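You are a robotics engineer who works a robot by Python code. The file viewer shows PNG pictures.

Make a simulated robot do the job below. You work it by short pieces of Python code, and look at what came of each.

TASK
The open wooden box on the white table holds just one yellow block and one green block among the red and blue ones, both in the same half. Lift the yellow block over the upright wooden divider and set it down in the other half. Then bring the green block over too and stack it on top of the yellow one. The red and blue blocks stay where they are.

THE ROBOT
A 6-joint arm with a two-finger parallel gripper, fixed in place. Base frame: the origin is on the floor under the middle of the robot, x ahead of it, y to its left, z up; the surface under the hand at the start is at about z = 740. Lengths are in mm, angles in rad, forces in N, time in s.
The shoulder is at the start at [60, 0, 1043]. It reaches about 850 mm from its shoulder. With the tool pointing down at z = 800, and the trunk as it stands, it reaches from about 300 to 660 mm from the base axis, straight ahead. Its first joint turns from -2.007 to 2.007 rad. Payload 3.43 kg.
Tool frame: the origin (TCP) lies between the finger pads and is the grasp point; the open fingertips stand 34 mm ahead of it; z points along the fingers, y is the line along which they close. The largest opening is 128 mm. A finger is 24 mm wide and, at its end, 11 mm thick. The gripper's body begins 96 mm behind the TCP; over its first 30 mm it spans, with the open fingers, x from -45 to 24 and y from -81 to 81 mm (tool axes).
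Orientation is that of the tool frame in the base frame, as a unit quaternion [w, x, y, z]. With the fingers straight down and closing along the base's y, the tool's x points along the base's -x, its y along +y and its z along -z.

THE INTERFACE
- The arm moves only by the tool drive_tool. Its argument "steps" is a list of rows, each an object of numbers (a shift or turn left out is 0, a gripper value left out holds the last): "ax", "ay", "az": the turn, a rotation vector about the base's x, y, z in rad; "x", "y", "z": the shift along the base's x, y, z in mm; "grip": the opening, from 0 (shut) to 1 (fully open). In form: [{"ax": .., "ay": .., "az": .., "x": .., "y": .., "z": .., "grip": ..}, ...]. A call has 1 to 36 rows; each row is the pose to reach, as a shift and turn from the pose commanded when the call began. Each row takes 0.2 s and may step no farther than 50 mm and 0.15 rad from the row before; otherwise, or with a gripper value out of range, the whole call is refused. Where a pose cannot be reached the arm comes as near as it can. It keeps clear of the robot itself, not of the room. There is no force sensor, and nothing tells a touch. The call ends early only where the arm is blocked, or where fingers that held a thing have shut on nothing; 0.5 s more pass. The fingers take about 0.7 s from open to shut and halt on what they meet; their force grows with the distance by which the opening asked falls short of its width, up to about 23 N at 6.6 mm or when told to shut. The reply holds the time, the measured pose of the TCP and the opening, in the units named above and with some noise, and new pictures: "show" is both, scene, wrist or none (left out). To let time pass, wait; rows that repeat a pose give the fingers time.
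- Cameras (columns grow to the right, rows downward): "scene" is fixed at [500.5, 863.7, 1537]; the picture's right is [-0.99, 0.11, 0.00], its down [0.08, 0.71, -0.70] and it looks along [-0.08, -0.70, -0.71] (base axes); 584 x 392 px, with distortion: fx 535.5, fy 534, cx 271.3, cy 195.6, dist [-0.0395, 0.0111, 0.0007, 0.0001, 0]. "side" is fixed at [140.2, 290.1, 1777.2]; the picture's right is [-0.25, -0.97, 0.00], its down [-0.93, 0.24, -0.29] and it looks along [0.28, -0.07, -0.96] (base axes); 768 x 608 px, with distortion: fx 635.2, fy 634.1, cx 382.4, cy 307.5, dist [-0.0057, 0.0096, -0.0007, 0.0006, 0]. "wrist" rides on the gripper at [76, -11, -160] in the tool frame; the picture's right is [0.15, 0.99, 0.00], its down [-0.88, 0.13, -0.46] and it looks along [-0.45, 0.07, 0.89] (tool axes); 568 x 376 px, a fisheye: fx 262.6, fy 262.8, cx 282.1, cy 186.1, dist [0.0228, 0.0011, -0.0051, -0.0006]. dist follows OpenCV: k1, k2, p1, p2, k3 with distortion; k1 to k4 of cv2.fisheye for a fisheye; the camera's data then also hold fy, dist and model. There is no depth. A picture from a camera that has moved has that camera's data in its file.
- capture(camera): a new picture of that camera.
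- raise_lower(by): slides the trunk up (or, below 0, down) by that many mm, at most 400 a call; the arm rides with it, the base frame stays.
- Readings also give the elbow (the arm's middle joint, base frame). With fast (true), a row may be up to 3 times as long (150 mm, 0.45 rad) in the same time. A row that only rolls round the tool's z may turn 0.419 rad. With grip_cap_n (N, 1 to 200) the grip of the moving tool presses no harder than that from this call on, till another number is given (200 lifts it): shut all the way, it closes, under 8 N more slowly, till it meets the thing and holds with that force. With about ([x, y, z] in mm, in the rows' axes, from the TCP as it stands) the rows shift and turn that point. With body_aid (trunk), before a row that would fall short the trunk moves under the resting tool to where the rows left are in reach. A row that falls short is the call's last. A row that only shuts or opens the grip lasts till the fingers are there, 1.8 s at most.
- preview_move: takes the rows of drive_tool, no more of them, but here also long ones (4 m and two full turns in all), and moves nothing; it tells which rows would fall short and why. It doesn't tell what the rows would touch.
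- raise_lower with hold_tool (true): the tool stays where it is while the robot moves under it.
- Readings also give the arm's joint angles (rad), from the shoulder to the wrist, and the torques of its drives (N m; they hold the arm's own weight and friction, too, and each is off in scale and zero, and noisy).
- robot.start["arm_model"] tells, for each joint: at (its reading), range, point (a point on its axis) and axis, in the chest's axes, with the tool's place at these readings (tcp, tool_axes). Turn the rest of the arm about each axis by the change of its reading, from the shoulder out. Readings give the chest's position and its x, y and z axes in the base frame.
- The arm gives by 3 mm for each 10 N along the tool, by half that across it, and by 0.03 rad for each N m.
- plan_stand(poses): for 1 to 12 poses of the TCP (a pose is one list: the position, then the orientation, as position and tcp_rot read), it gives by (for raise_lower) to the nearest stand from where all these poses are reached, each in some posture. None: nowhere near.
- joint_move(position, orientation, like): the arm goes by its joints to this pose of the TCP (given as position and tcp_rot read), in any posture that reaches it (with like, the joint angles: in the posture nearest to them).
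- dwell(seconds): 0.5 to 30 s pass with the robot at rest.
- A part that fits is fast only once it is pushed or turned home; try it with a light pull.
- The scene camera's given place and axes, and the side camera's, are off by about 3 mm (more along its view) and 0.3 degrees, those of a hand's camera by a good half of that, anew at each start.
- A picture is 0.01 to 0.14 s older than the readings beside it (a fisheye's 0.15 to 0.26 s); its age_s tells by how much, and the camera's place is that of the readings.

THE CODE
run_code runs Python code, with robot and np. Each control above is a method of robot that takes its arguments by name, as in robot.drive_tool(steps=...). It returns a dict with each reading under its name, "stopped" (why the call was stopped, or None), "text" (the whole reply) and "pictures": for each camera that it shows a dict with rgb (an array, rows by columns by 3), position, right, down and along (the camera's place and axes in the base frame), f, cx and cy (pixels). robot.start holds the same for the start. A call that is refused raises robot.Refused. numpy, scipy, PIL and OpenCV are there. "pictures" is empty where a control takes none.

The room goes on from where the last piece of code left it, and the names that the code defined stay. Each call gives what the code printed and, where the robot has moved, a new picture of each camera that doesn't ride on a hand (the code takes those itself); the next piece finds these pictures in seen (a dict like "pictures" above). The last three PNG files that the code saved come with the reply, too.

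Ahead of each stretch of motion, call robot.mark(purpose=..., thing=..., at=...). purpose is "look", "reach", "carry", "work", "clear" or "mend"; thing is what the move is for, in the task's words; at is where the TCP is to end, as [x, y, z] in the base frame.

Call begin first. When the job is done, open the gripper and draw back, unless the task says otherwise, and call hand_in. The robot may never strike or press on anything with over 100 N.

Request:
begin()

```text
The code runs in /workdir/runs/start0.
t: 0.0
position: [371.2, 45.3, 1021.4]
tcp_rot: [0.0, 0.0, 1.0, 0.0]
width: 128.1
joint angles: [-0.145, -0.058, 0.0, 1.97, 0.0, 1.229, 0.145]
joint torques: [-0.44, -7.08, 0.46, -5.81, -0.08, 0.07, 0.1]
elbow: [79.8, 4.0, 1343.1]
trunk travel left (down, up): [-723.0, 267.0]
chest position: [0.3, -0.2, 1043.1]
chest axes: [[1.0, 0.0, 0.0], [0.0, 1.0, 0.0], [0.0, 0.0, 1.0]]
at 0 s; pictures: scene, side
```

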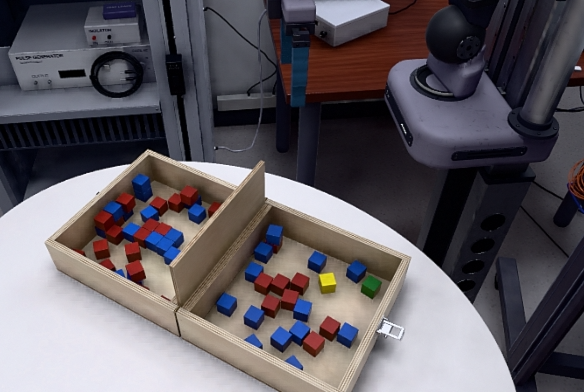

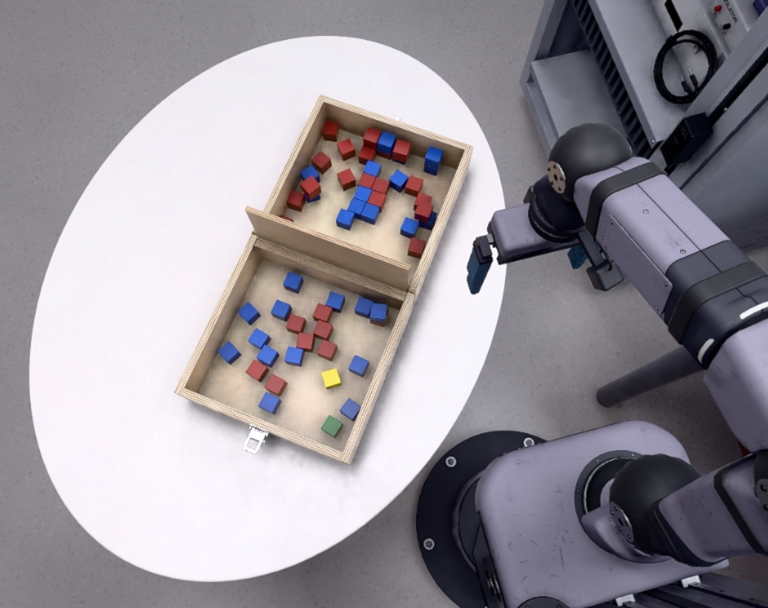

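```python
import cv2, json
from PIL import Image
print(robot.start.keys())
print(robot.start['arm_model'])
P = robot.start['pictures']
for k,v in P.items():
    print(k,{a:b for a,b in v.items() if a!='rgb'})
r=robot.capture(camera='wrist')
W0=r['pictures']['wrist']
print({a:b for a,b in W0.items() if a!='rgb'})
def crop(p,x0,y0,x1,y1,s,name):
    im=p['rgb'] if isinstance(p,dict) else p
    im=Image.fromarray(np.asarray(im).astype(np.uint8)).crop((x0,y0,x1,y1)).resize(((x1-x0)*s,(y1-y0)*s),Image.BICUBIC)
    im.save(name)
crop(P['side'],160,80,490,480,3,'side.png')
crop(P['scene'],30,130,430,392,3,'scene.png')
crop(W0,0,0,568,376,2,'wrist.png')
```

```text
dict_keys(['stopped', 'text', 't', 'position', 'tcp_rot', 'width', 'joint angles', 'joint torques', 'elbow', 'trunk travel left (down, up)', 'chest position', 'chest axes', 'pictures', 'arm_model'])
{'at': [-0.14451, -0.05742, 0.0, 1.97013, 0.0, 1.22889, 0.14434], 'range': [[-1.95477, 1.95477], [-0.31416, 2.70526], [0.0, 0.0], [0.03491, 2.56563], [-2.86234, 2.86234], [-2.00713, 2.00713], [-3.00197, 3.00197]], 'point': [[60.0, 0.0, -100.0], [60.0, 0.0, 0.0], [54.9, -0.7, 89.0], [77.7, 2.6, 298.5], [179.7, 17.4, 299.0], [371.8, 45.4, 229.9], [371.8, 45.4, 159.9]], 'axis': [[0.0, 0.0, -1.0], [-0.1439, 0.9896, 0.0], [0.0, 0.0, 0.0], [-0.1439, 0.9896, 0.0], [0.9323, 0.1356, -0.3353], [-0.144, 0.9896, 0.0], [-0.0001, -0.0001, -1.0]], 'slides': [False, False, False, False, False, False, False], 'tcp': [371.8, 45.3, -21.1], 'tool_axes': [[-1.0, -0.0001, 0.0001], [-0.0001, 1.0, -0.0001], [-0.0001, -0.0001, -1.0]]}
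scene {'position': array([ 500.5,  863.7, 1537. ]), 'right': array([-0.9939,  0.1102,  0.    ]), 'down': array([ 0.0782,  0.7052, -0.7047]), 'along': array([-0.0776, -0.7004, -0.7095]), 'f': 535.5, 'cx': 271.3, 'cy': 195.6, 'fy': 534.0, 'dist': array([-0.0395,  0.0111,  0.0007,  0.0001,  0.    ]), 'model': 'radial', 'age_s': 0.062}
wrist {'position': array([ 295.7,   34.2, 1182.6]), 'right': array([-0.1452,  0.9894,  0.    ]), 'down': array([0.8803, 0.1292, 0.4567]), 'along': array([ 0.4518,  0.0663, -0.8897]), 'f': 262.6, 'cx': 282.1, 'cy': 186.1, 'fy': 262.8, 'dist': array([ 0.0228,  0.0011, -0.0051, -0.0006]), 'model': 'fisheye', 'age_s': 0.245}
side {'position': array([ 140.2,  290.1, 1777.2]), 'right': array([-0.2513, -0.9679,  0.    ]), 'down': array([-0.9266,  0.2406, -0.2889]), 'along': array([ 0.2796, -0.0726, -0.9574]), 'f': 635.2, 'cx': 382.4, 'cy': 307.5, 'fy': 634.1, 'dist': array([-0.0057,  0.0096, -0.0007,  0.0006,  0.    ]), 'model': 'radial', 'age_s': 0.086}
{'position': array([ 295.7,   34.2, 1182.6]), 'right': array([-0.1452,  0.9894,  0.    ]), 'down': array([0.8803, 0.1292, 0.4567]), 'along': array([ 0.4518,  0.0663, -0.8897]), 'f': 262.6, 'cx': 282.1, 'cy': 186.1, 'fy': 262.8, 'dist': array([ 0.0228,  0.0011, -0.0051, -0.0006]), 'model': 'fisheye', 'age_s': 0.245}
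at 0 s; pictures: side.png, scene.png, wrist.png
```

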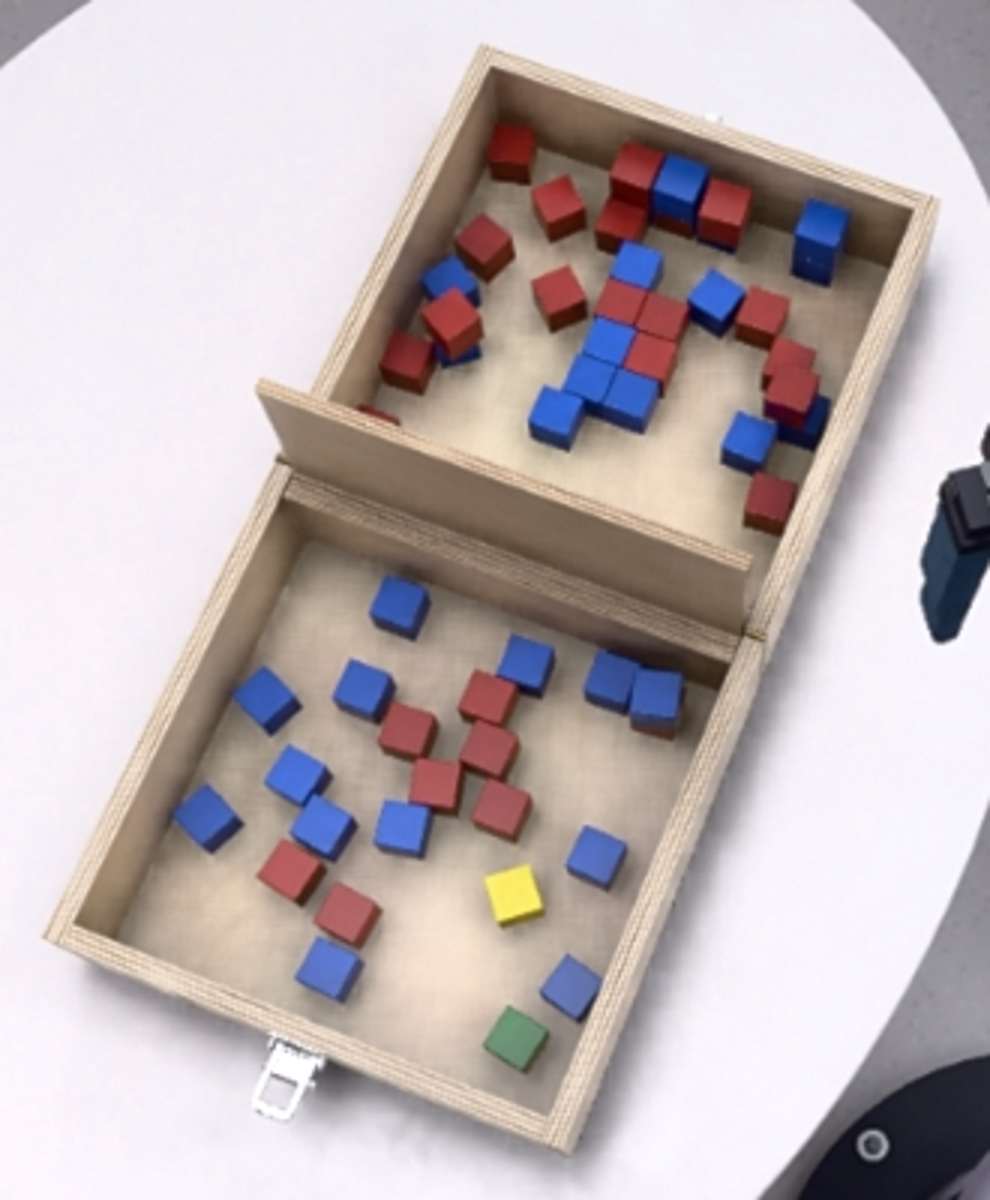

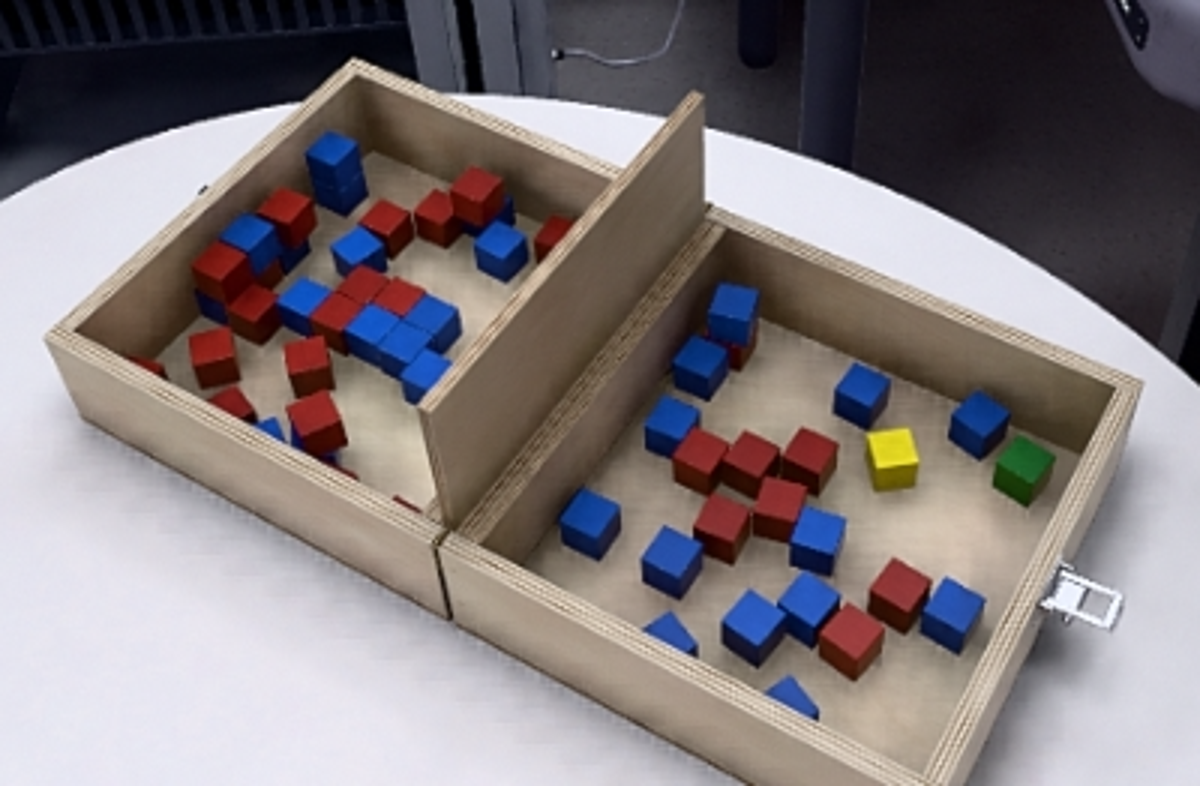

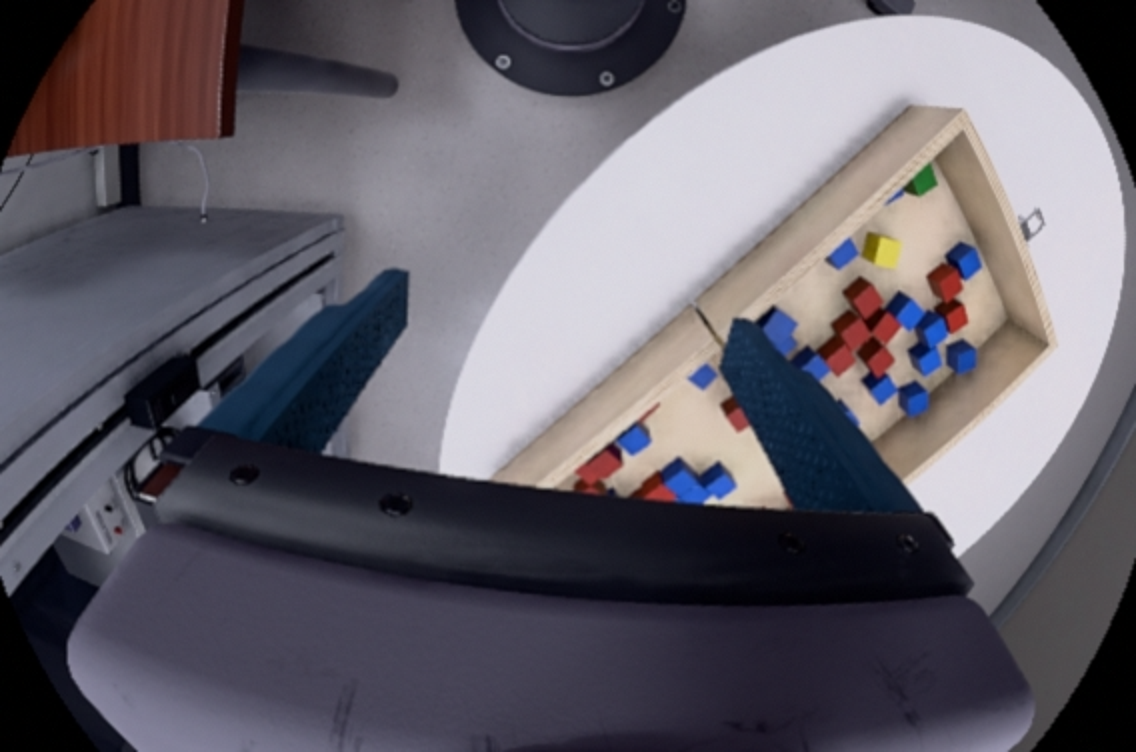

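```python
def K(c): return np.array([[c['f'],0,c['cx']],[0,c['fy'],c['cy']],[0,0,1.]])
def Rc(c):
    R=np.array([c['right'],c['down'],c['along']],float)
    u,s,vt=np.linalg.svd(R); return u@vt
def ray(c,uv):
    p=np.array(uv,float).reshape(-1,1,2)
    if c['model']=='fisheye': n=cv2.fisheye.undistortPoints(p,K(c),np.array(c['dist'],float))
    else: n=cv2.undistortPoints(p,K(c),np.array(c['dist'],float))
    n=n.reshape(-1,2); d=np.c_[n,np.ones(len(n))]@Rc(c)
    d/=np.linalg.norm(d,axis=1)[:,None]
    return d if len(d)>1 else d[0]
def proj(c,X):
    X=np.array(X,float).reshape(-1,3)
    Y=((X-c['position'])@Rc(c).T).reshape(-1,1,3)
    if c['model']=='fisheye': p,_=cv2.fisheye.projectPoints(Y,np.zeros(3),np.zeros(3),K(c),np.array(c['dist'],float))
    else: p,_=cv2.projectPoints(Y,np.zeros(3),np.zeros(3),K(c),np.array(c['dist'],float))
    p=p.reshape(-1,2); return p if len(p)>1 else p[0]
def onz(c,uv,z):
    d=ray(c,uv); return c['position']+d*(z-c['position'][2])/d[2]
def tri(obs):
    A=np.zeros((3,3));b=np.zeros(3)
    for c,uv in obs:
        d=ray(c,uv);M=np.eye(3)-np.outer(d,d);A+=M;b+=M@c['position']
    X=np.linalg.solve(A,b)
    return X,[np.round(proj(c,X)-uv,1) for c,uv in obs]
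S0=P['side'];C0=P['scene']
sd=lambda x,y:np.array([160+(x+.5)/3-.5,80+(y+.5)/3-.5])
sc=lambda x,y:np.array([30+(x+.5)/3-.5,130+(y+.5)/3-.5])
wr=lambda x,y:np.array([(x+.5)/2-.5,(y+.5)/2-.5])
np.set_printoptions(precision=1,suppress=True)
pts={'near-right':[(S0,sd(572,1155)),(C0,sc(1143,381)),(W0,wr(964,109))],
'far-right':[(S0,sd(939,199)),(C0,sc(354,58))],
'far-left':[(S0,sd(482,44)),(C0,sc(46,335))],
'near-left':[(S0,sd(44,936)),(W0,wr(1057,346))],
'div-left':[(S0,sd(259,386)),(C0,sc(423,408))],
'div-right':[(S0,sd(750,565)),(C0,sc(698,93))],
'yellow':[(S0,sd(514,893)),(C0,sc(891,445))],
'green':[(S0,sd(516,1037)),(C0,sc(1025,456))]}
for k,o in pts.items(): print(k,*tri(o))
# average several pictures
def avg(cam,n=8):
    L=[robot.capture(camera=cam)['pictures'][cam] for i in range(n)]
    c=dict(L[-1]); c['rgb']=np.mean([l['rgb'].astype(float) for l in L],0)
    for k in ['position','right','down','along']: c[k]=np.mean([l[k] for l in L],0)
    return c
SA=avg('side');CA=avg('scene');WA=avg('wrist')
crop(SA,300,345,390,470,10,'side.png')
crop(CA,300,240,420,320,10,'scene.png')
crop(SA,270,150,450,290,7,'far.png')
```

```text
near-right [202.5 328.6 825.1] [array([-4.2, -2.2]), array([ 0.9, -1.5]), array([-2.1, -2.5])]
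far-right [659.8  -3.5 822.7] [array([ 0.1, -0.8]), array([0.6, 0.3])]
far-left [827.7 224.2 818.6] [array([ 0. , -0.7]), array([0.6, 0.3])]
near-left [369.  553.4 830.9] [array([-0.3, -1.2]), array([ 0.2, -0.9])]
div-left [591.3 381.5 920.3] [array([ 0.1, -1. ]), array([0.9, 0.5])]
div-right [438.3 172.2 923.1] [array([ 0.1, -0.9]), array([0.6, 0.3])]
yellow [342.2 322.4 772.4] [array([ 0.2, -0.7]), array([0.6, 0.3])]
green [267.2 339.  773.2] [array([ 0.1, -0.3]), array([0.3, 0.1])]
at 0 s; pictures: side.png, scene.png, far.png
```

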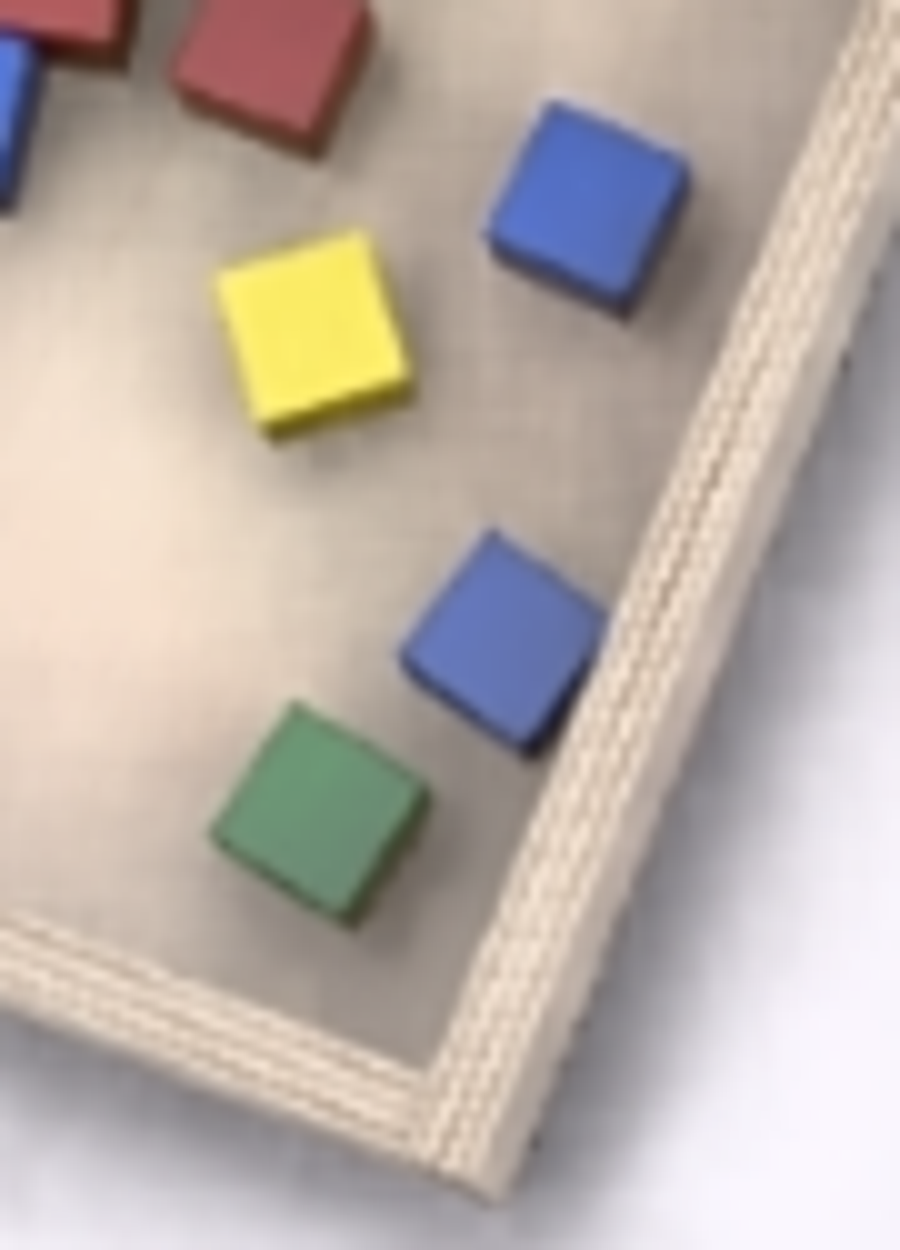

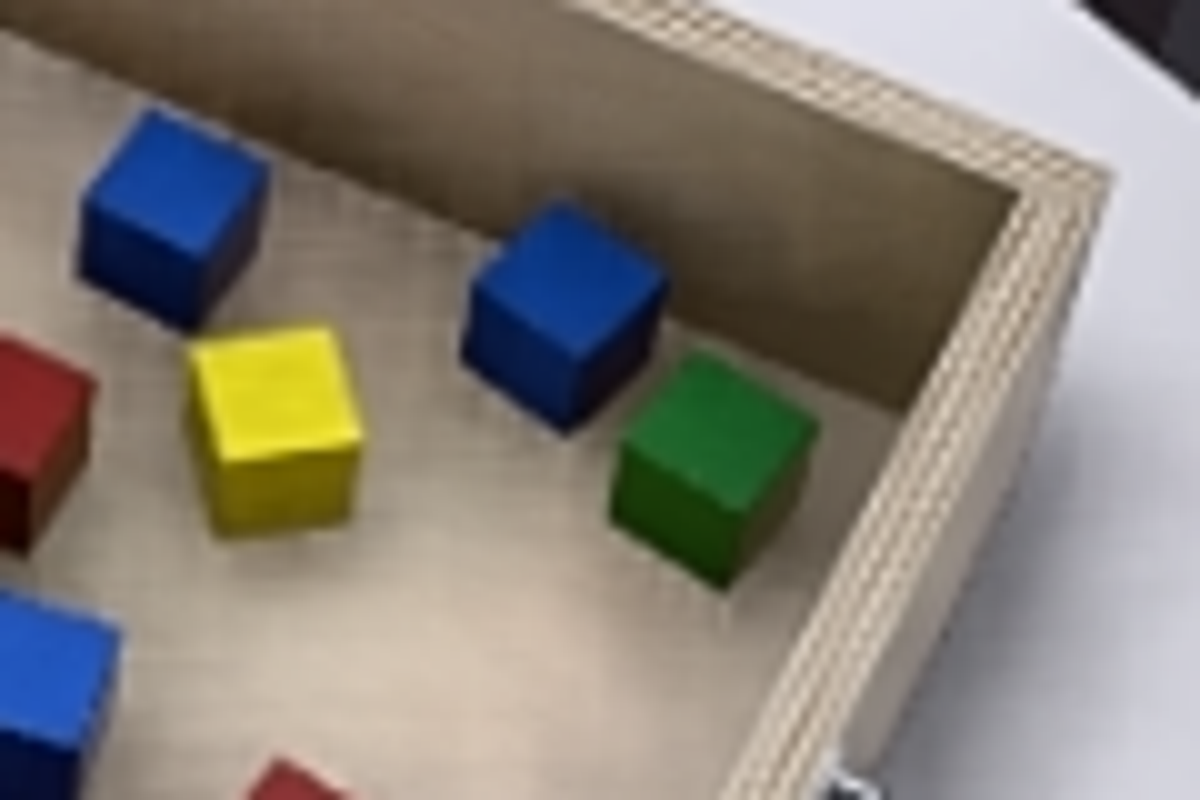

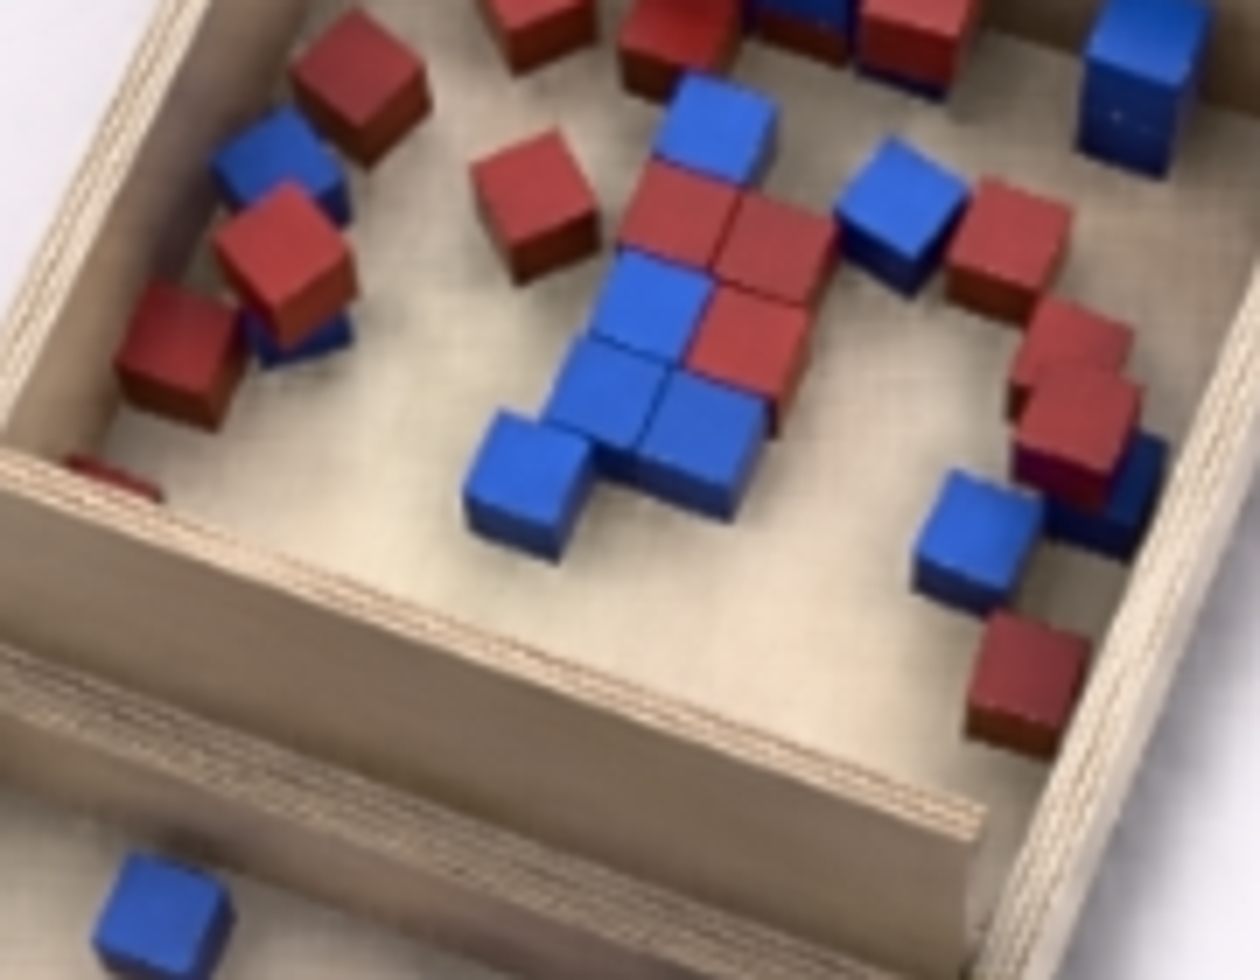

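```python
from scipy.spatial.transform import Rotation as Rot
from scipy.optimize import least_squares
s10=lambda x,y:np.array([300+(x+.5)/10-.5,345+(y+.5)/10-.5])
c10=lambda x,y:np.array([300+(x+.5)/10-.5,240+(y+.5)/10-.5])
Ys=[(213,272),(367,229),(414,375),(258,423)]; Yc=[(222,462),(187,343),(331,324),(366,440)]
Gs=[(295,700),(429,782),(343,910),(208,832)]; Gc=[(619,441),(699,349),(821,423),(745,514)]
for a,b in ((Ys,Yc),(Gs,Gc)):
    X=np.array([tri([(SA,s10(*p)),(CA,c10(*q))])[0] for p,q in zip(a,b)])
    print(X,X.mean(0))
    for i in range(4):
        d=X[(i+1)%4]-X[i]; print(round(np.linalg.norm(d),1),round(np.degrees(np.arctan2(d[1],d[0])),1))
print('outer',tri([(SA,s10(497,1200)),(CA,c10(1113,173))]),'inner',tri([(SA,s10(424,1072)),(CA,c10(1017,192))]))
O=np.array([201.,324.]); th=np.arctan2(-3.5-324,659.8-201); U=np.array([np.cos(th),np.sin(th)]);V=np.array([-np.sin(th),np.cos(th)])
print(np.degrees(th))
def uv(X): X=np.array(X)[:2]-O; return np.array([X@U,X@V])
def xy(u,v): return O+u*U+v*V
for k,o in pts.items(): X=tri(o)[0]; print(k,uv(X),X[2])
def ortho(c,z,u0,u1,v0,v1,s,name):
    uu,vv=np.meshgrid(np.arange(u0,u1,1/s),np.arange(v1,v0,-1/s))
    X=np.c_[O[0]+uu.ravel()*U[0]+vv.ravel()*V[0],O[1]+uu.ravel()*U[1]+vv.ravel()*V[1],np.full(uu.size,z)]
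    p=proj(c,X).reshape(*uu.shape,2).astype(np.float32)
    im=cv2.remap(np.asarray(c['rgb']).astype(np.uint8),p[...,0],p[...,1],cv2.INTER_CUBIC)
    ov=im.copy()
    for u in range(int(np.ceil(u0/20)*20),u1,20):
        cv2.line(ov,(int((u-u0)*s),0),(int((u-u0)*s),im.shape[0]),(0,0,0),1)
    for v in range(int(np.ceil(v0/20)*20),v1,20):
        cv2.line(ov,(0,int((v1-v)*s)),(im.shape[1],int((v1-v)*s)),(0,0,0),1)
    im=cv2.addWeighted(im,.75,ov,.25,0)
    for u in range(int(np.ceil(u0/20)*20),u1,20): cv2.putText(im,str(u),(int((u-u0)*s),12),0,.4,(0,0,0),1)
    for v in range(int(np.ceil(v0/20)*20),v1,20): cv2.putText(im,str(v),(0,int((v1-v)*s)),0,.4,(0,0,0),1)
    Image.fromarray(im).save(name); return im
ortho(SA,773,260,580,-20,300,3,'a.png');ortho(CA,773,260,580,-20,300,3,'b.png');ortho(SA,773,-20,300,-20,300,3,'c.png');
```

```text
[[354.3 336.5 771.7]
 [355.5 310.8 771.3]
 [330.  309.3 771.3]
 [328.7 335.  772. ]] [342.1 322.9 771.6]
25.8 -87.4
25.6 -176.6
25.8 92.8
25.7 3.4
[[284.7 339.4 770.8]
 [266.6 322.  771.5]
 [250.  340.  772.1]
 [267.4 357.4 772.2]] [267.2 339.7 771.6]
25.1 -136.2
24.5 132.7
24.6 45.0
25.0 -46.3
outer (array([199.9, 324.9, 815. ]), [array([ 0.2, -0.6]), array([0.5, 0.2])]) inner (array([219.8, 330.9, 820.5]), [array([ 0.1, -0.3]), array([0.3, 0.1])])
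-35.51995415943879
near-right [-1.4  4.6] 825.1045620839616
far-right [563.7   0. ] 822.74886852207
far-left [568.  282.9] 818.630452313535
near-left [  3.5 284.3] 830.9015966216189
div-left [284.3 273.5] 920.2707880217696
div-right [281.4  14.3] 923.1335394642665
yellow [115.9  80.7] 772.3622886449327
green [45.1 50.6] 773.2210505393767
at 0 s; pictures: a.png, b.png, c.png
```

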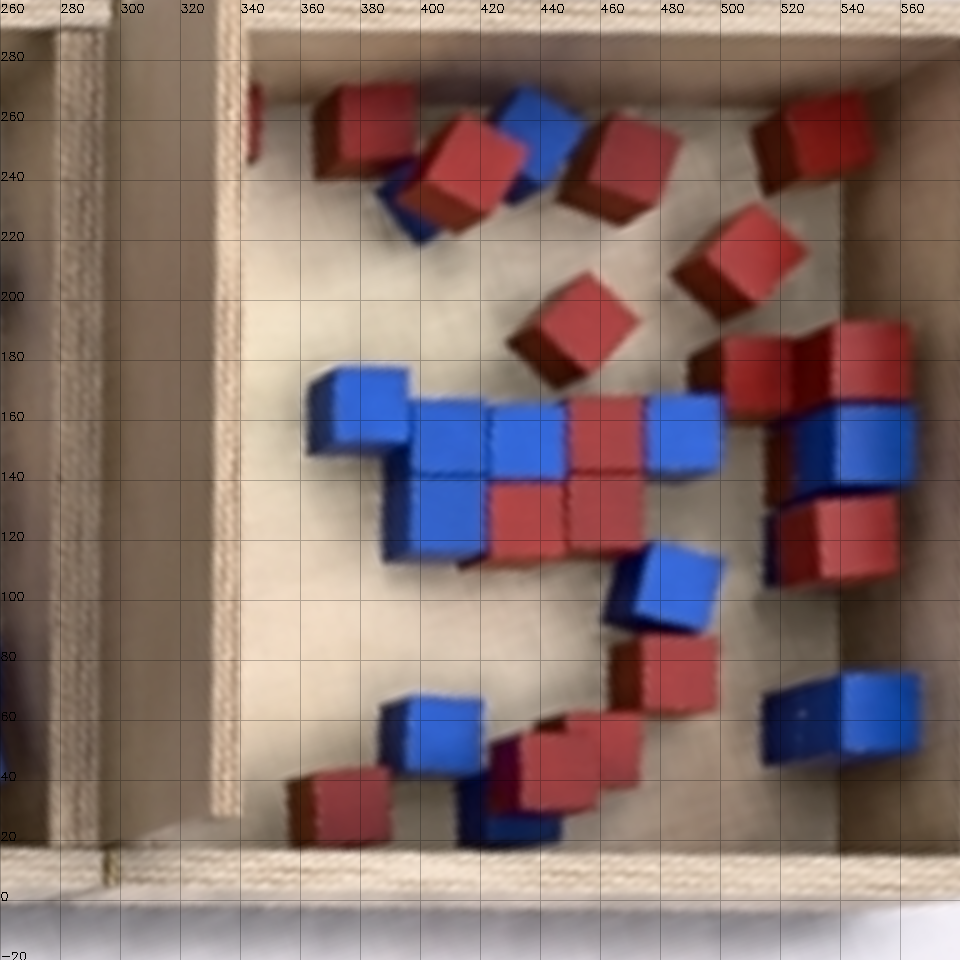

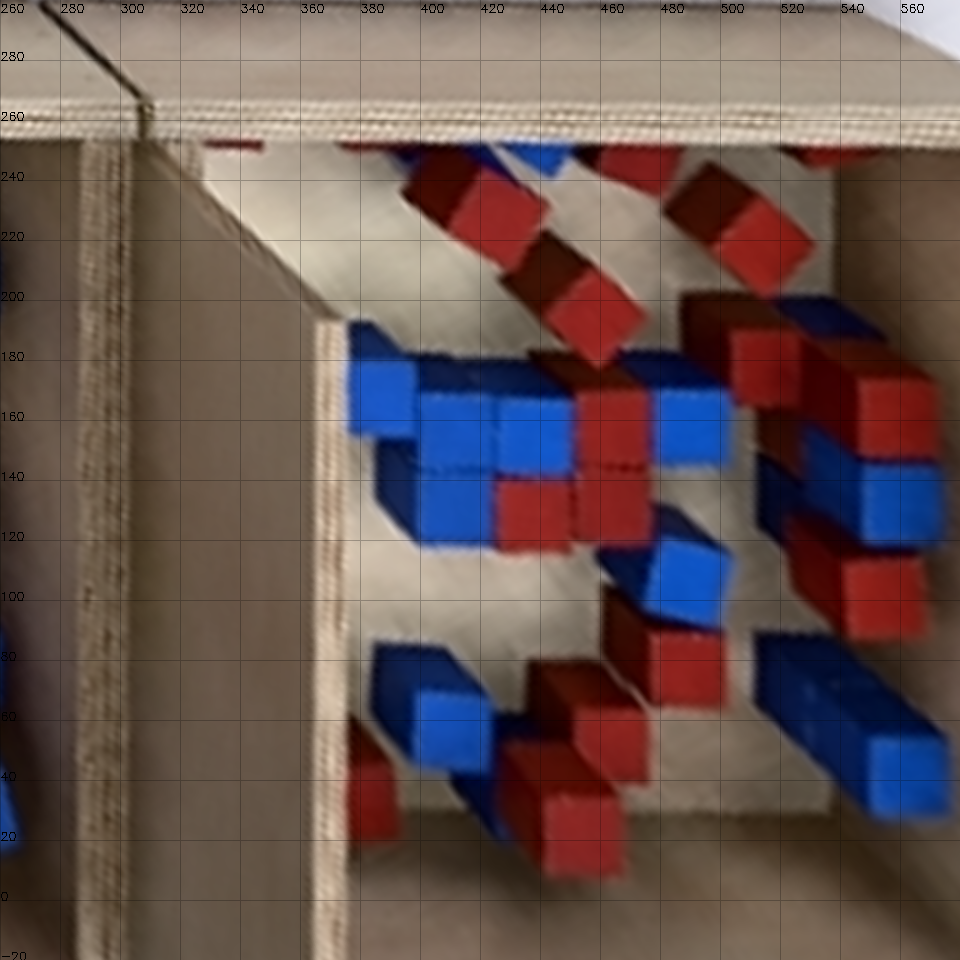

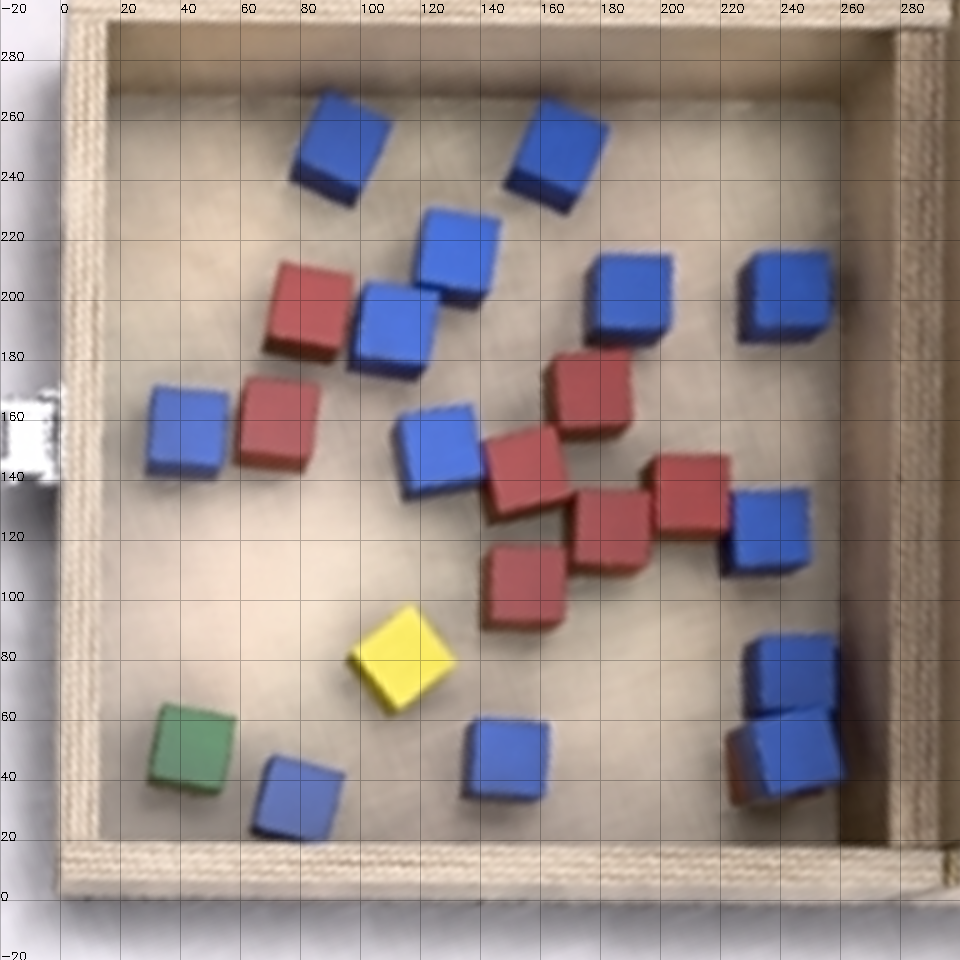

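```python
crop(SA,450,110,670,310,5,'a.png')
crop(CA,255,0,345,120,8,'b.png')
w=dict(WA); w['rgb']=255*(WA['rgb']/255)**0.6
crop(w,60,110,500,290,3,'c.png')
```

```text
at 0 s; pictures: a.png, b.png, c.png
```

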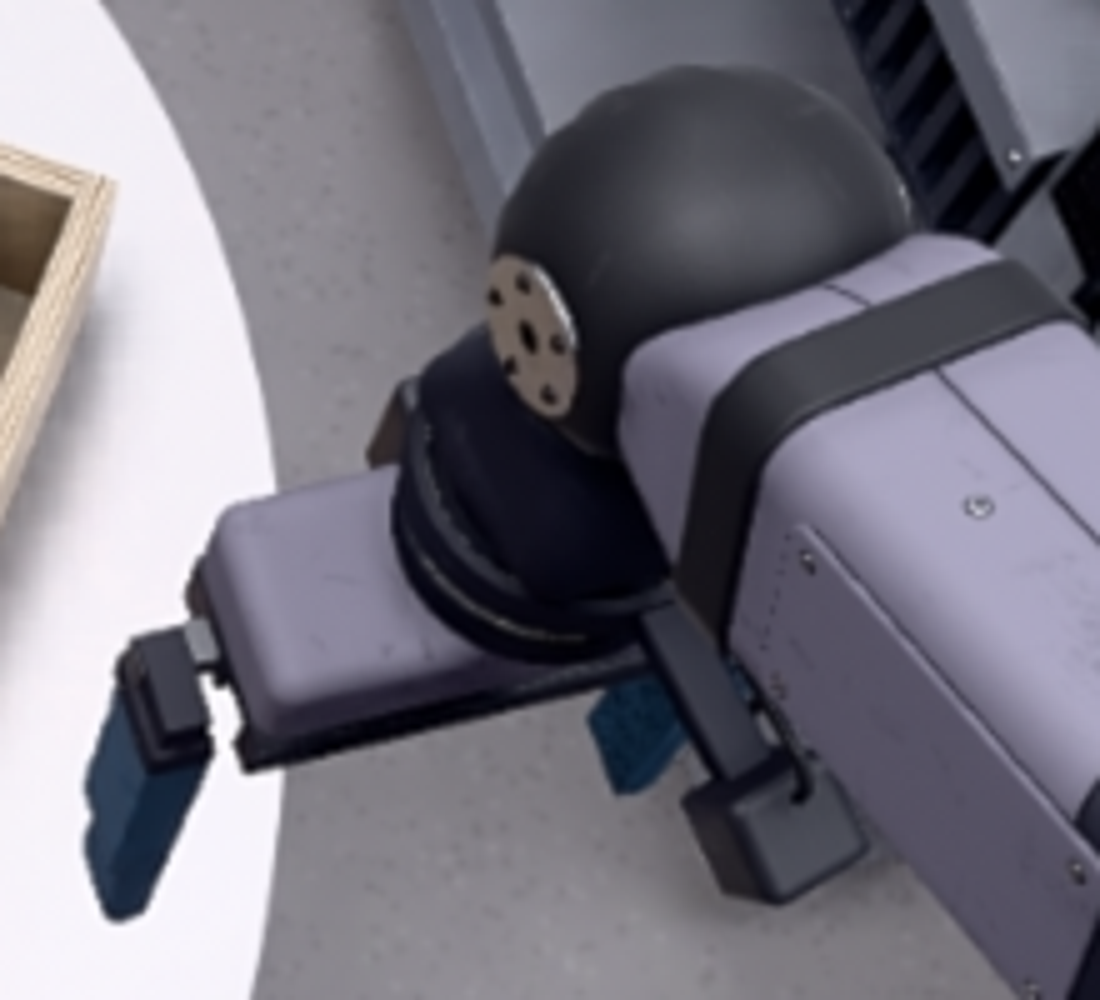

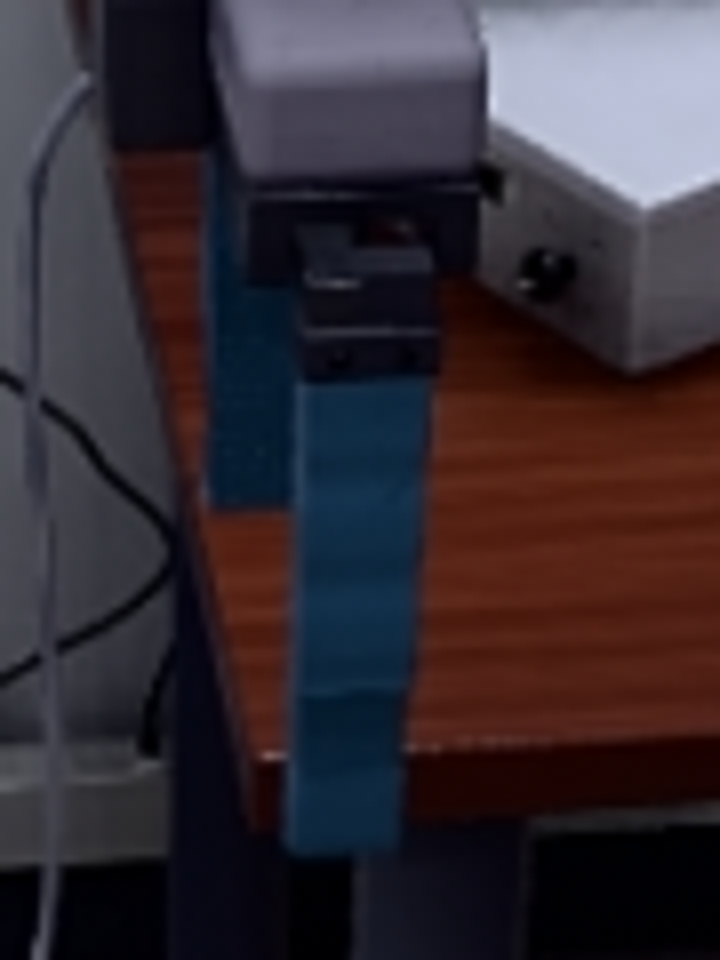

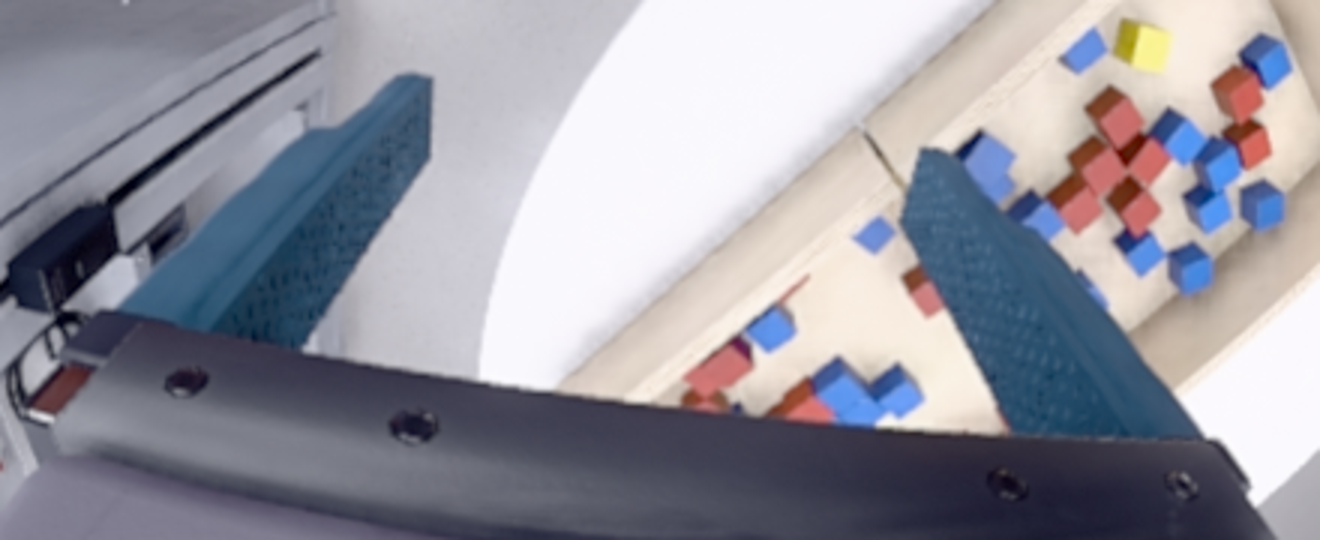

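```python
def q2R(q): return Rot.from_quat([q[1],q[2],q[3],q[0]]).as_matrix()
p0=np.array([371.5,45.3,1021.8]);R0=q2R(robot.start['tcp_rot'])
print(WA['position'], np.mean([robot.capture(camera='wrist').get('position',[0,0,0]) for i in range(8)],0))
def toolplane(c,px,ax,val,p=p0,R=R0):
    o=R.T@(c['position']-p); d=R.T@ray(c,px); return o+d*(val-o[ax])/d[ax]
w3=lambda x,y:np.array([60+(x+.5)/3-.5,110+(y+.5)/3-.5])
for q in [(432,77),(398,74),(365,105),(338,127),(310,131),(280,152),(235,195),(190,240),(160,265),(120,310),(215,330),(920,149),(950,153),(985,195),(1020,222),(1060,255),(1110,315),(1200,432)]:
    print(q,toolplane(WA,w3(*q),0,12))
for q in [(431,155),(305,345),(901,222),(1008,430)]: print(q,toolplane(WA,w3(*q),0,-12))
s5=lambda x,y:np.array([450+(x+.5)/5-.5,110+(y+.5)/5-.5])
for q in [(85,850),(92,815),(85,790),(100,725),(118,690)]: print('side -x',q,toolplane(SA,s5(*q),0,-12))
for q in [(110,920),(143,912),(210,765),(150,775),(620,795)]: print('side +x',q,toolplane(SA,s5(*q),0,12))
c8=lambda x,y:np.array([255+(x+.5)/8-.5,(y+.5)/8-.5])
for q in [(285,853),(400,853)]: print('scene tip',toolplane(CA,c8(*q),1,73))
print(toolplane(CA,c8(207,508),1,-64))
print(toolplane(CA,c8(112,150),2,-96),toolplane(CA,c8(112,150),0,-45))
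for q in [(367,460),(397,385)]: print(toolplane(SA,s5(*q),0,-45))
```

```text
[ 295.7   34.2 1182.6] [0. 0. 0.]
(432, 77) [ 12.  -64.4  34.9]
(398, 74) [ 12.  -73.8  34.4]
(365, 105) [ 12.  -73.6   8.5]
(338, 127) [ 12.  -74.4  -6.9]
(310, 131) [ 12.  -79.4 -10.9]
(280, 152) [ 12.  -80.8 -23.4]
(235, 195) [ 12.  -80.4 -43.9]
(190, 240) [ 12.  -80.  -61.1]
(160, 265) [ 12.  -80.8 -69.6]
(120, 310) [ 12.  -80.1 -82.4]
(215, 330) [ 12.  -63.6 -82.5]
(920, 149) [12.  67.3 31.9]
(950, 153) [12.  76.7 32.9]
(985, 195) [12.  76.7  5.3]
(1020, 222) [12.  80.7 -8.2]
(1060, 255) [ 12.   84.5 -23. ]
(1110, 315) [ 12.   84.7 -46.9]
(1200, 432) [ 12.   84.7 -81.9]
(431, 155) [-12.  -65.   38.7]
(305, 345) [-12.  -64.6 -52.6]
(901, 222) [-12.   69.6  35.9]
(1008, 430) [-12.   68.3 -53.9]
side -x (85, 850) [-12.   65.6  45.2]
side -x (92, 815) [-12.   67.5  16.5]
side -x (85, 790) [-12.   72.3  -5.2]
side -x (100, 725) [-12.   74.6 -51.1]
side -x (118, 690) [-12.   73.2 -72.2]
side +x (110, 920) [12.  67.6 32.7]
side +x (143, 912) [12.  58.6 33. ]
side +x (210, 765) [ 12.   58.9 -75.1]
side +x (150, 775) [ 12.   73.8 -78.5]
side +x (620, 795) [ 12.  -73.6  34.8]
scene tip [-13.9  73.   25.8]
scene tip [11.1 73.  27.8]
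[-13.8 -64.   24. ]
[-41.9  -8.9 -96. ] [ -45.    20.8 -111.1]
[-45.    6.3 -92.1]
[ -45.     7.7 -129.4]
at 0 s; pictures: none, as the robot has not moved
```

```python
from scipy.interpolate import BSpline
from scipy.spatial.transform import Slerp
def Ryaw(deg,tiltx=0): return Rot.from_euler('z',deg,degrees=True).as_matrix()@np.diag([-1.,1,-1])@Rot.from_euler('x',tiltx,degrees=True).as_matrix()
def R2q(R): q=Rot.from_matrix(R).as_quat(); return [float(q[3]),float(q[0]),float(q[1]),float(q[2])]
cmd={'p':np.array([371.8,45.3,1022.0]),'R':Ryaw(0),'g':128.}
def rows_for(ctrl,R1=None,g1=None,n=None,vmax=42,gspan=(0,1),rspan=(0,1)):
    Pn=np.array([cmd['p']]+[np.array(c,float) for c in ctrl]); k=min(2,len(Pn)-1)
    t=np.r_[np.zeros(k),np.linspace(0,1,len(Pn)-k+1),np.ones(k)]
    C=BSpline(t,Pn,k)(np.linspace(0,1,2000)); L=np.r_[0,np.cumsum(np.linalg.norm(np.diff(C,axis=0),axis=1))]
    if n is None: n=max(3,int(np.ceil(L[-1]*1.5/vmax)))
    R1=cmd['R'] if R1 is None else R1; g1=cmd['g'] if g1 is None else g1
    rv=Rot.from_matrix(R1@cmd['R'].T).as_rotvec(); rows=[];path=[]
    for i in range(1,n+1):
        a=i/n; s=3*a*a-2*a**3
        p=np.array([np.interp(s*L[-1],L,C[:,j]) for j in range(3)]); d=p-cmd['p']; path.append(p)
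        sr=np.clip((s-rspan[0])/(rspan[1]-rspan[0]),0,1); sg=np.clip((s-gspan[0])/(gspan[1]-gspan[0]),0,1)
        r=rv*sr
        row=dict(x=float(d[0]),y=float(d[1]),z=float(d[2]),ax=float(r[0]),ay=float(r[1]),az=float(r[2]))
        if g1!=cmd['g']: row['grip']=float((cmd['g']+(g1-cmd['g'])*sg)/128)
        rows.append(row)
    return rows,dict(p=Pn[-1],R=R1,g=g1),np.array(path)
def go(*a,**k):
    rows,new,path=rows_for(*a,**k)
    r=robot.drive_tool(steps=rows); cmd.update(new); print(r['text']); return r
poses=[[342,323,790]+R2q(Ryaw(3)),[342,323,1000]+R2q(Ryaw(3)),[555,192,785]+R2q(Ryaw(-35.5)),[555,192,1010]+R2q(Ryaw(-35.5)),[267,340,790]+R2q(Ryaw(-46))]
print(robot.plan_stand(poses=poses)['text'])
rows,new,path=rows_for([[345,300,1000],[342,323,865]],Ryaw(3),36,gspan=(0,.85))
print(path); print(robot.preview_move(steps=rows)['text'])
```

```text
by: 100.0
[[ 371.2   51.1 1021.5]
 [ 369.5   67.  1019.9]
 [ 366.9   91.4 1016.8]
 [ 363.7  122.  1011.9]
 [ 360.   156.9 1004.3]
 [ 356.1  193.9  993.2]
 [ 352.2  230.3  978. ]
 [ 348.7  263.3  958.1]
 [ 345.8  289.9  934.2]
 [ 343.8  307.8  908.8]
 [ 342.6  317.7  886.3]
 [ 342.1  321.9  870.7]
 [ 342.   323.   865. ]]
every row is in reach
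at 0 s; pictures: scene, side
```

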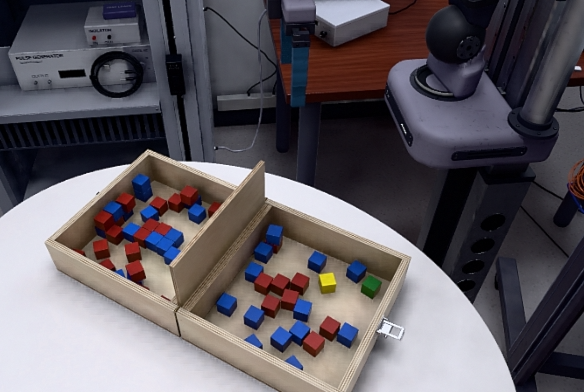

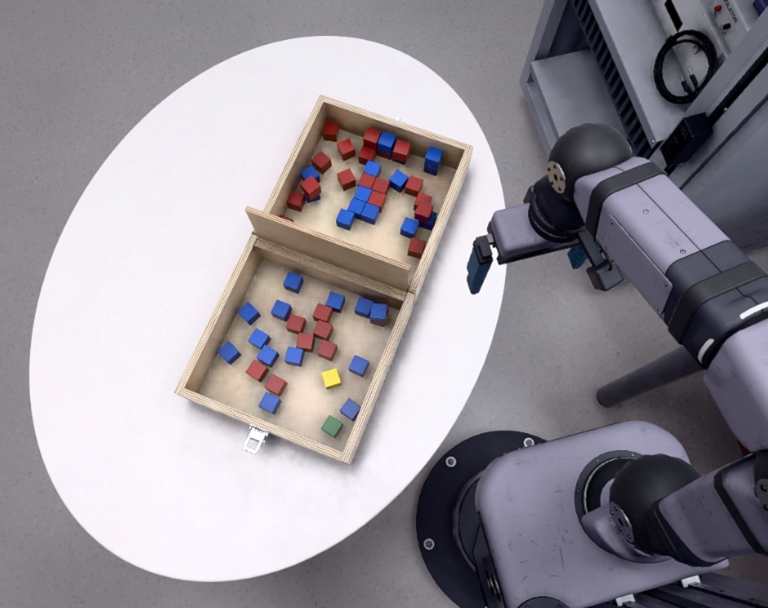

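```python
for p in poses: print(p[:3],robot.plan_stand(poses=[p])['text'])
def prev(pl):
    rows=[]
    for p,R in pl:
        d=np.array(p)-cmd['p']; r=Rot.from_matrix(R@cmd['R'].T).as_rotvec()
        rows.append(dict(x=d[0],y=d[1],z=d[2],ax=r[0],ay=r[1],az=r[2]))
    print(robot.preview_move(steps=[{k:float(v) for k,v in r.items()} for r in rows])['text'])
for z in (940,960,980,1000): print(z,robot.plan_stand(poses=[[555,192,z]+R2q(Ryaw(-35.5))])['text'])
prev([([342,323,1000],Ryaw(3)),([342,323,790],Ryaw(3)),([342,323,1000],Ryaw(3)),([555,192,1000],Ryaw(-35.5)),([555,192,785],Ryaw(-35.5)),([555,192,1000],Ryaw(-35.5)),([267,340,1000],Ryaw(-46)),([267,340,790],Ryaw(-46))])
```

```text
[342, 323, 790] by: 0.0
[342, 323, 1000] by: 0.0
[555, 192, 785] by: 0.0
[555, 192, 1010] by: 200.0
[267, 340, 790] by: 0.0
940 by: 100.0
960 by: 100.0
980 by: 200.0
1000 by: 200.0
every row is in reach
at 0 s; pictures: scene, side
```

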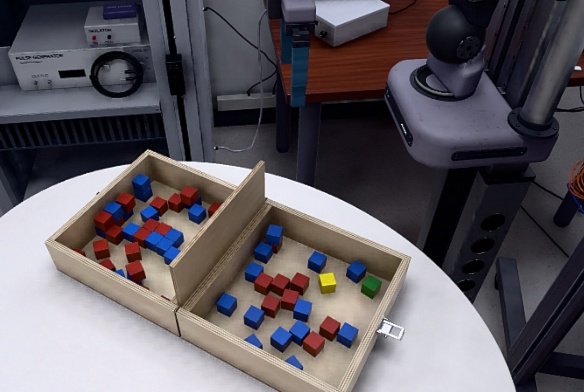

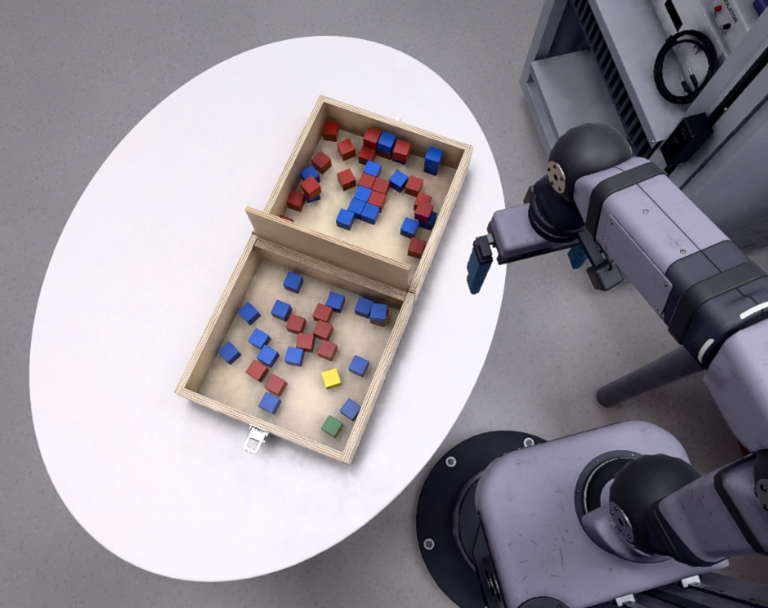

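```python
robot.mark(purpose='reach',thing='yellow block',at=[342,323,790])
r=go([[343,318,1005],[342,323,845]],Ryaw(3),36,gspan=(0,.8))
W1=avg('wrist');C1=avg('scene');S1=avg('side')
print({a:b for a,b in W1.items() if a!='rgb'})
crop(W1,0,0,568,376,2,'a.png')
crop(W1,200,50,400,250,6,'b.png')
crop(C1,270,170,410,320,7,'c.png')
```

```text
t: 3.3
position: [342.9, 323.8, 845.2]
tcp_rot: [0.001, -0.023, 1.0, 0.001]
width: 36.3
joint angles: [-0.855, 0.548, 0.0, 1.777, -0.002, 0.813, 0.81]
joint torques: [-0.99, -14.03, 0.38, -4.44, -0.09, 0.02, 0.13]
elbow: [182.5, 138.2, 1277.2]
joints allow a turn about the tool's z of: [2.094, -3.665]
trunk travel left (down, up): [-723.0, 267.0]
chest position: [0.4, -0.2, 1043.1]
chest axes: [[1.0, 0.0, -0.0001], [0.0, 1.0, 0.0], [0.0001, 0.0, 1.0]]
{'position': array([ 265.5,  309.4, 1004.9]), 'right': array([-0.2,  1. , -0. ]), 'down': array([0.9, 0.2, 0.5]), 'along': array([ 0.4,  0.1, -0.9]), 'f': 262.6, 'cx': 282.1, 'cy': 186.1, 'fy': 262.8, 'dist': array([ 0.,  0., -0., -0.]), 'model': 'fisheye', 'age_s': 0.235}
at 3 s; pictures: scene, side, a.png, b.png, c.png
```

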